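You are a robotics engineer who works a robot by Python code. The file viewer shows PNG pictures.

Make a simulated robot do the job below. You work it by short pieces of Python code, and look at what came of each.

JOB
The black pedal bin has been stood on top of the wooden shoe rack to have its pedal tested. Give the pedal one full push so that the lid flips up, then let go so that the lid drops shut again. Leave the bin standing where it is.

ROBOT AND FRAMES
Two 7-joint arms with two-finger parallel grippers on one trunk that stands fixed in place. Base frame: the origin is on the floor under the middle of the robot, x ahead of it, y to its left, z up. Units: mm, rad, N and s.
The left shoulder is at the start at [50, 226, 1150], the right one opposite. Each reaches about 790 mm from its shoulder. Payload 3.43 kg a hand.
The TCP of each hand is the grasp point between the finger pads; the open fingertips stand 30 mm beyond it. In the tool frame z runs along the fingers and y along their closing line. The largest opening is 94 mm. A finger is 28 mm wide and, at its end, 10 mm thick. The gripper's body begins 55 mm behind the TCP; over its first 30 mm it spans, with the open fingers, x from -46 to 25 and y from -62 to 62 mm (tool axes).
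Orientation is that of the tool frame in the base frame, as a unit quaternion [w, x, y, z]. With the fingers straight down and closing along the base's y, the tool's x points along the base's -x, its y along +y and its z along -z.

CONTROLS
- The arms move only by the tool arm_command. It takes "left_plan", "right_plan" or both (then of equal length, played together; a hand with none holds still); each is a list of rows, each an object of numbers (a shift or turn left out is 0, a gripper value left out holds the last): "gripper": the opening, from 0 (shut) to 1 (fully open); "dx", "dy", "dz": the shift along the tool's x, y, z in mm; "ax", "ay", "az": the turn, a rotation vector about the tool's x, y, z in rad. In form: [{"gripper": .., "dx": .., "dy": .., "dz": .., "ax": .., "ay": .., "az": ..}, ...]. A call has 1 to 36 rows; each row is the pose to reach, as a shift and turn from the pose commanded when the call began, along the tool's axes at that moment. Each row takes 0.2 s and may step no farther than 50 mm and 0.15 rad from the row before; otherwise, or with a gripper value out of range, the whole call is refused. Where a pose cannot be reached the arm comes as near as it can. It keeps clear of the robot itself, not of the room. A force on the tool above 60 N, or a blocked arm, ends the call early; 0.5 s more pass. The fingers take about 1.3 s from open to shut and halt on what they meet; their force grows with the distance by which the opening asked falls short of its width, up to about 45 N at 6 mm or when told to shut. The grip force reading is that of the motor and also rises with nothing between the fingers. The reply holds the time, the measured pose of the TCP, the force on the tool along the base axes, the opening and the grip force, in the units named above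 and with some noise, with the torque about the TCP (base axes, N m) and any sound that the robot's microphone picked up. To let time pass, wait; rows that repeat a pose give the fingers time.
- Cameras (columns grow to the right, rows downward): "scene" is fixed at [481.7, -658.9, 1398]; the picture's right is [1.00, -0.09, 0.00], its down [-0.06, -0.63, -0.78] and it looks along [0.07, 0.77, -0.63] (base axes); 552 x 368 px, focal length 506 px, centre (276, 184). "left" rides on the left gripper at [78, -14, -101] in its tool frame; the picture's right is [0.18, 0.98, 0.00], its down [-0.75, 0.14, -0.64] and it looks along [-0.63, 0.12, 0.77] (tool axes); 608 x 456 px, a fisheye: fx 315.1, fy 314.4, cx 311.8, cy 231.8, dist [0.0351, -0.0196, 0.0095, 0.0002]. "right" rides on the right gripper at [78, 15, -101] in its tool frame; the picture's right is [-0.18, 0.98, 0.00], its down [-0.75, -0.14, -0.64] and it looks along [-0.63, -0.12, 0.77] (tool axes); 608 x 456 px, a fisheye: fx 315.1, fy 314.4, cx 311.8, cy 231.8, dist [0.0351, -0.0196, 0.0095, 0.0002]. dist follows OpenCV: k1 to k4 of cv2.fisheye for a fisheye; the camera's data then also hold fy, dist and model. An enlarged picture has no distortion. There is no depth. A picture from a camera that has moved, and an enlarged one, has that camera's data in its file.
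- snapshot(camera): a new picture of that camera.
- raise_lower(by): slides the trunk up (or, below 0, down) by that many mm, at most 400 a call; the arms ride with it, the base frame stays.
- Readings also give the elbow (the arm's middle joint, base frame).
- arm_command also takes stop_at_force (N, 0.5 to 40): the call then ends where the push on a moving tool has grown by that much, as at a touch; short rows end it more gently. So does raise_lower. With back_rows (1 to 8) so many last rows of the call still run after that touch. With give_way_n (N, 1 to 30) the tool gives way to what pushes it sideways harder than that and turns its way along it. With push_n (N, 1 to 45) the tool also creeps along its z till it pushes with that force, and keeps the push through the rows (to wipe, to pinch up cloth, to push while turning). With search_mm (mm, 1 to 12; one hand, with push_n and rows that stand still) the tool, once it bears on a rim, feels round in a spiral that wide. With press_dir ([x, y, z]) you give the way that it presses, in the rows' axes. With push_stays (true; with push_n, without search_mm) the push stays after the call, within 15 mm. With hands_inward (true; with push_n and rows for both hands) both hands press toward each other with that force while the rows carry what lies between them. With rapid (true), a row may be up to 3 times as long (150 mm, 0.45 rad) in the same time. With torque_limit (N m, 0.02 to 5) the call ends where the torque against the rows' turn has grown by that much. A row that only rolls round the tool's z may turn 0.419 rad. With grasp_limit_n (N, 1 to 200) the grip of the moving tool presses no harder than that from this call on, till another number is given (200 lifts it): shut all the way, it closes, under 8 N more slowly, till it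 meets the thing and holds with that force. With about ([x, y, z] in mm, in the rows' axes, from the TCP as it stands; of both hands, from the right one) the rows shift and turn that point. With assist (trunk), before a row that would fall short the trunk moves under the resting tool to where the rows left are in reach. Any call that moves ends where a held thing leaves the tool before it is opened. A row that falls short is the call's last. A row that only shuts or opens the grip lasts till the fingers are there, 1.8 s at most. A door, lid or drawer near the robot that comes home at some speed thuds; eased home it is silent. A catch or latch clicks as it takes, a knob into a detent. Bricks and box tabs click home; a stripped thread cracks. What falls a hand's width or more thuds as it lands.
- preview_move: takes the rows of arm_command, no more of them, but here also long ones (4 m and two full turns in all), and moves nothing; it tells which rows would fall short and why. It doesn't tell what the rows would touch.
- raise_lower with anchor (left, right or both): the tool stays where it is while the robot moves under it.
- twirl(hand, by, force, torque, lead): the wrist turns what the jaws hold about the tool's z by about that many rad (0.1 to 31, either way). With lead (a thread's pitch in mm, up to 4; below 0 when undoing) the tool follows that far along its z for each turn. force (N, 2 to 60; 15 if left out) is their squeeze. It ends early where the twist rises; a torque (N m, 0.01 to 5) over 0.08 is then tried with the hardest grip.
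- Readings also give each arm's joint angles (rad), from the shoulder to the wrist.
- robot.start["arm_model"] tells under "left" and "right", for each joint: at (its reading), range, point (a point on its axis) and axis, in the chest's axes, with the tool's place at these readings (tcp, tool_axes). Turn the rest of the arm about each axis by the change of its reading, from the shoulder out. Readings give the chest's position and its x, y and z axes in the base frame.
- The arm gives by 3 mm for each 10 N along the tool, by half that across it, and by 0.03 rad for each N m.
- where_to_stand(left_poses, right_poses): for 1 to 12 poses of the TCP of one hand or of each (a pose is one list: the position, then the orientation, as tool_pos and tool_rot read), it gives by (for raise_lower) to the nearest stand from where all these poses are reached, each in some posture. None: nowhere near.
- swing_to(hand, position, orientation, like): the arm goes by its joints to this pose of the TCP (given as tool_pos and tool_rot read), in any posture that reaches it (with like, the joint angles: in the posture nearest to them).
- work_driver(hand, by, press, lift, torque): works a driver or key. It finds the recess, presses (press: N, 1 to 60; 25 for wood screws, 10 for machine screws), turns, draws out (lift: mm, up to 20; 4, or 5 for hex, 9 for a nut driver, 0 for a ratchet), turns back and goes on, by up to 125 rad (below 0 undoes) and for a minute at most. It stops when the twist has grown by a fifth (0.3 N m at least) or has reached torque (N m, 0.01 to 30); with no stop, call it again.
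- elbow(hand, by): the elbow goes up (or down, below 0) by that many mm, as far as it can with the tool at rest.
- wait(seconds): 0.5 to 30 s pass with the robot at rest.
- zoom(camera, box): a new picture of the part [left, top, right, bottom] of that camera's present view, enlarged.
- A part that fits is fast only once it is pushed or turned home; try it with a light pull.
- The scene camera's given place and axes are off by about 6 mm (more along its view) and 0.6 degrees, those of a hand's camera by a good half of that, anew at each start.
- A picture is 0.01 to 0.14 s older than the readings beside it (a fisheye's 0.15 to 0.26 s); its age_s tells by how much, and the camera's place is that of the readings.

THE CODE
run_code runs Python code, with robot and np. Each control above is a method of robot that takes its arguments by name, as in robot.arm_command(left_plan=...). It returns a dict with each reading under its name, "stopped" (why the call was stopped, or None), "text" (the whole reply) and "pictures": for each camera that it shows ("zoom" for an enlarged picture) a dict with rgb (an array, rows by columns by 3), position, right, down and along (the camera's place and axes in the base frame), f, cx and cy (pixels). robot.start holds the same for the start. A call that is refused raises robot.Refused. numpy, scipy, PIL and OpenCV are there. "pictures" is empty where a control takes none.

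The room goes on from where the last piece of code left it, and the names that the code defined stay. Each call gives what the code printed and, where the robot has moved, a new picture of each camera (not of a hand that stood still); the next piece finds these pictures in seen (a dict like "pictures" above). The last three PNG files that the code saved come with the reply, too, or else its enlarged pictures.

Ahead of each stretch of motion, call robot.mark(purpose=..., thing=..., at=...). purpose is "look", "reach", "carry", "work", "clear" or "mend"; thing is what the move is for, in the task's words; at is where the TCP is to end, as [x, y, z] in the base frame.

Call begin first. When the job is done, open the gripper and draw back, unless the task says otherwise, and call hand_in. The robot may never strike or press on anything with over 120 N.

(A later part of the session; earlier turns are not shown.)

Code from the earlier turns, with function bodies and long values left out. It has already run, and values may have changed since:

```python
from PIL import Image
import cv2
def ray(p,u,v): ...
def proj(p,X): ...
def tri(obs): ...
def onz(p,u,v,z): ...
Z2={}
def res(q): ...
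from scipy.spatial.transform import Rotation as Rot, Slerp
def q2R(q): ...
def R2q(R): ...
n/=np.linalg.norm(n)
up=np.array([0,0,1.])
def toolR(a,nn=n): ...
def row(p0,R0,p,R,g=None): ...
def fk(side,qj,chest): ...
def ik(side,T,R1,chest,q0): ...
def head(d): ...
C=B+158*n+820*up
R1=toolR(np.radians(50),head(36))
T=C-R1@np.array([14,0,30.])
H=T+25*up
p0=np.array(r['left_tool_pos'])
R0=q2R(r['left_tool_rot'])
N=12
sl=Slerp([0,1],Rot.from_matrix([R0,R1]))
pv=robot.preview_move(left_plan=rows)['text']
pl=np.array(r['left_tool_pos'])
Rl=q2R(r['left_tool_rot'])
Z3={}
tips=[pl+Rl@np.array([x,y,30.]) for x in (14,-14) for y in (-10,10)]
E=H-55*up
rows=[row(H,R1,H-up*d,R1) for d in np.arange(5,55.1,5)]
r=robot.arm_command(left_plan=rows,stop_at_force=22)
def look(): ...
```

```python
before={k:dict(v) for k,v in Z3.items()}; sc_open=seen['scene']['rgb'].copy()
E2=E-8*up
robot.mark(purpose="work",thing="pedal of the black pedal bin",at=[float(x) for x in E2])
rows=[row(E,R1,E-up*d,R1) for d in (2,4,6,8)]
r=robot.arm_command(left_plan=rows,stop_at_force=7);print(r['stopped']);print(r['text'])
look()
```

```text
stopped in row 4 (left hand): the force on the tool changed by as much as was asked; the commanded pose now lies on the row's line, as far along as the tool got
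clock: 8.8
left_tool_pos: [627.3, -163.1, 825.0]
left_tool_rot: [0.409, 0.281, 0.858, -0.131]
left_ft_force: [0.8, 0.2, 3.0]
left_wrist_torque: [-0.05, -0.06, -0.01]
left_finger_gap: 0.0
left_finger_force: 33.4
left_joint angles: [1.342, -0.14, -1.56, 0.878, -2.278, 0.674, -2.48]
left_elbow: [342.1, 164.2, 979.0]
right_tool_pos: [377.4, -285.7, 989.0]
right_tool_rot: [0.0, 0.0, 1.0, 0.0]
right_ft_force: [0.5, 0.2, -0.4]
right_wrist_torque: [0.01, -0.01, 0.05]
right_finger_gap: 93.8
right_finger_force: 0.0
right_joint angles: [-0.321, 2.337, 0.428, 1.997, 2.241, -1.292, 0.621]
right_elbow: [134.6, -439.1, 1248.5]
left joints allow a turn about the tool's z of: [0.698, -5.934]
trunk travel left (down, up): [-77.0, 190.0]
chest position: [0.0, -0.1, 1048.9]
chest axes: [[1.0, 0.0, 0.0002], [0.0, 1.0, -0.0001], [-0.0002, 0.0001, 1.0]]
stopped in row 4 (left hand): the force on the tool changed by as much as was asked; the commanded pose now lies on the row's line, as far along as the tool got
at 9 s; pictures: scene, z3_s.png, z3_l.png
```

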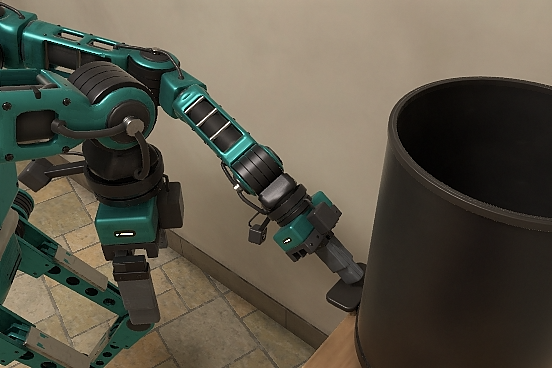

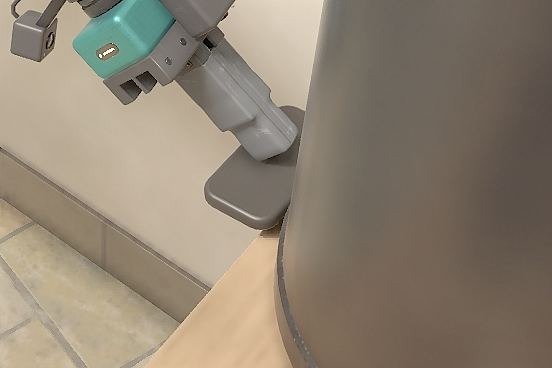

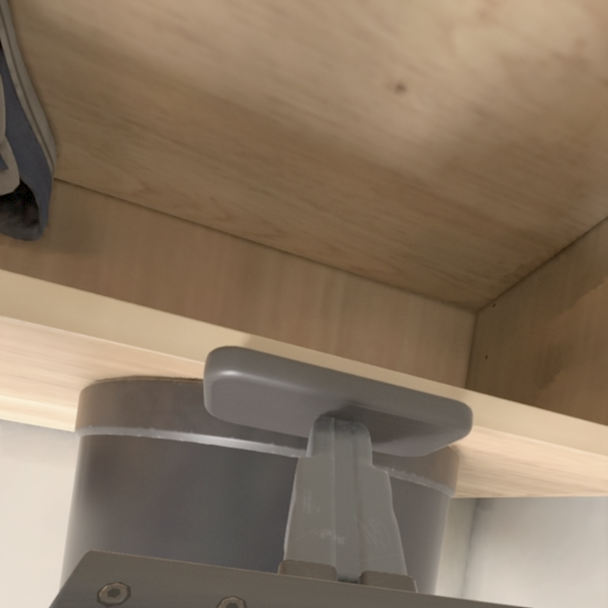

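```python
p0=np.array(r['left_tool_pos']);R0=q2R(r['left_tool_rot'])
path=[(0,4,0),(0,12,0),(0,21,0),(0,30,0),(1,40,0),(8,53,0),(24,66,.2),(46,77,.45),(70,85,.7),(92,91,.9),(106,94,1),(112,95,1)]
F=p0+n*path[-1][0]+up*path[-1][1]
rows=[row(p0,R0,p0+n*a_+up*h,R0,g) for a_,h,g in path]
pv=robot.preview_move(left_plan=rows)['text'];print(pv)
if 'every row is in reach' in pv:
    robot.mark(purpose="clear",thing="pedal of the black pedal bin",at=[float(x) for x in F])
    r=robot.arm_command(left_plan=rows);print(r['stopped']);print(r['text'])
```

```text
every row is in reach
None
clock: 11.4
left_tool_pos: [548.0, -84.3, 920.1]
left_tool_rot: [0.403, 0.279, 0.862, -0.13]
left_ft_force: [0.5, -0.4, 0.3]
left_wrist_torque: [0.0, 0.0, 0.01]
left_finger_gap: 94.0
left_finger_force: 0.1
left_joint angles: [1.501, 0.26, -1.511, 1.621, -2.292, 1.0, -2.225]
left_elbow: [348.9, 285.2, 1030.1]
right_tool_pos: [377.5, -285.7, 988.7]
right_tool_rot: [0.0, 0.0, 1.0, 0.0]
right_ft_force: [-0.4, -0.2, 0.0]
right_wrist_torque: [0.01, 0.01, 0.01]
right_finger_gap: 93.8
right_finger_force: 0.1
right_joint angles: [-0.323, 2.337, 0.428, 1.997, 2.241, -1.29, 0.623]
right_elbow: [134.6, -439.1, 1248.5]
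left joints allow a turn about the tool's z of: [1.92, -5.934]
trunk travel left (down, up): [-77.0, 190.0]
chest position: [0.1, -0.1, 1049.0]
chest axes: [[1.0, 0.0, 0.0001], [0.0, 1.0, -0.0002], [-0.0001, 0.0002, 1.0]]
heard: thud
at 11 s; pictures: scene, left
```

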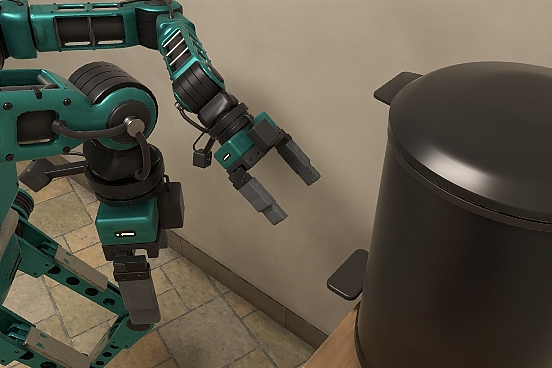

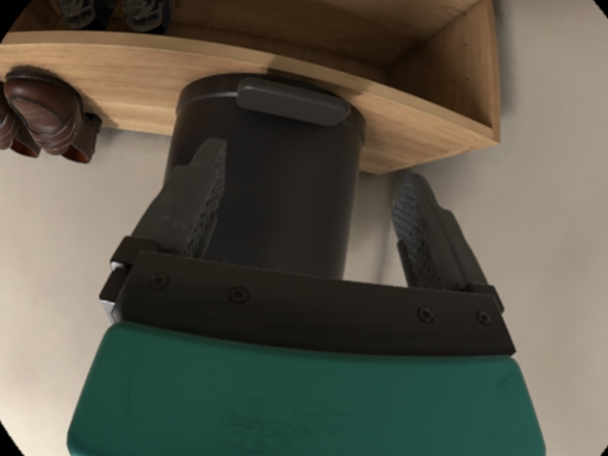

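```python
out=[]
for nm,box in [('a',[360,50,552,178]),('b',[280,240,472,368])]:
    p=robot.zoom(camera='scene',box=box)['pictures']['zoom']
    d=np.abs(p['rgb'].astype(int)-Z2[nm]['rgb']); print(nm,d.mean(),(d.max(2)>30).sum())
    out.append(np.hstack([Z2[nm]['rgb'],p['rgb'],np.clip(d*4,0,255).astype(np.uint8)]))
Image.fromarray(np.vstack(out)).save('cmp.png')
```

```text
a 5.56952156847301 16652
b 4.675288148498215 4315
at 11 s; pictures: cmp.png
```

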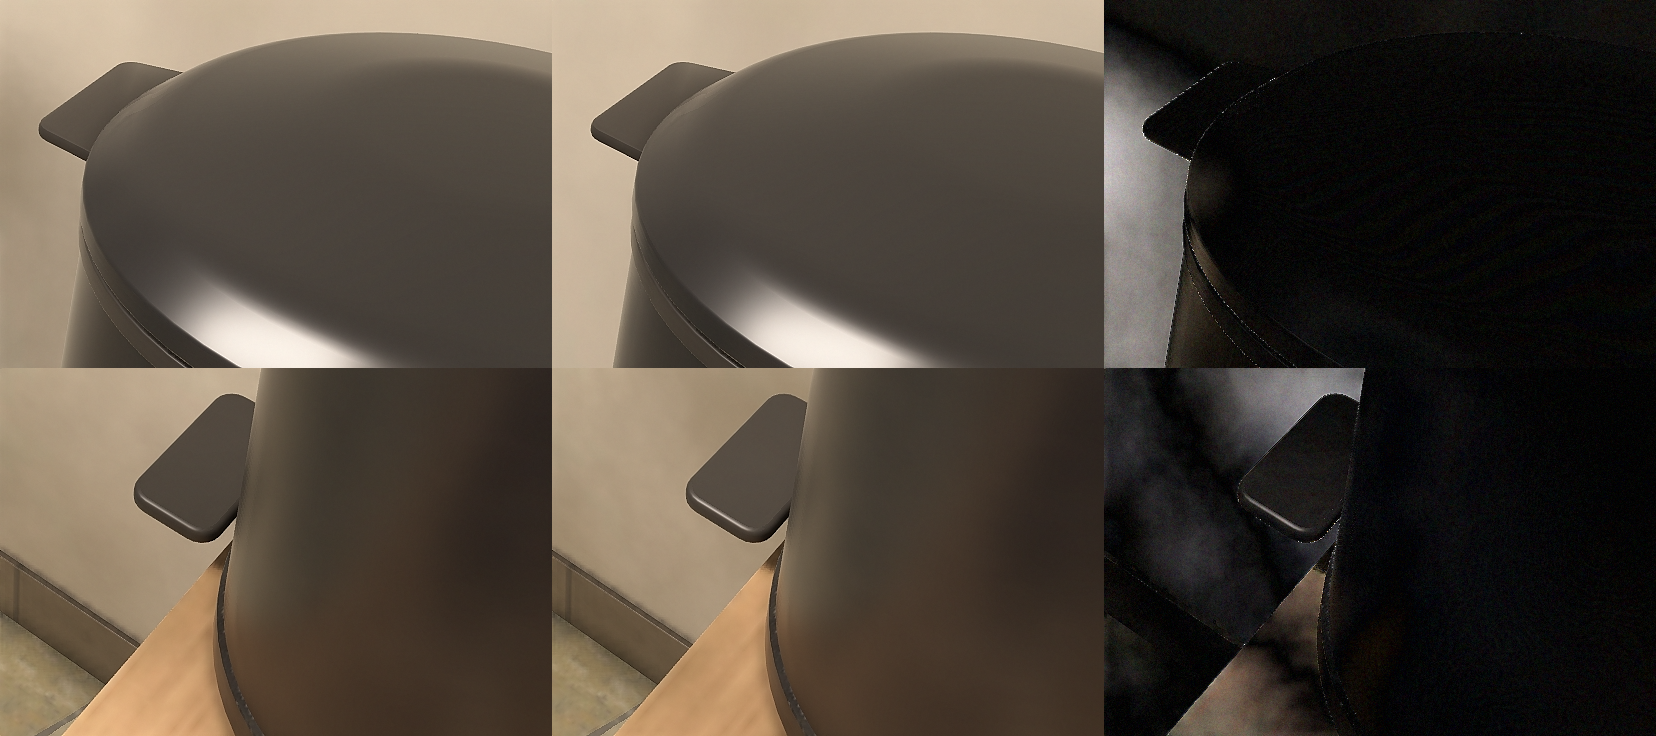

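Request:
hand_in()

```text
Handed in.
```

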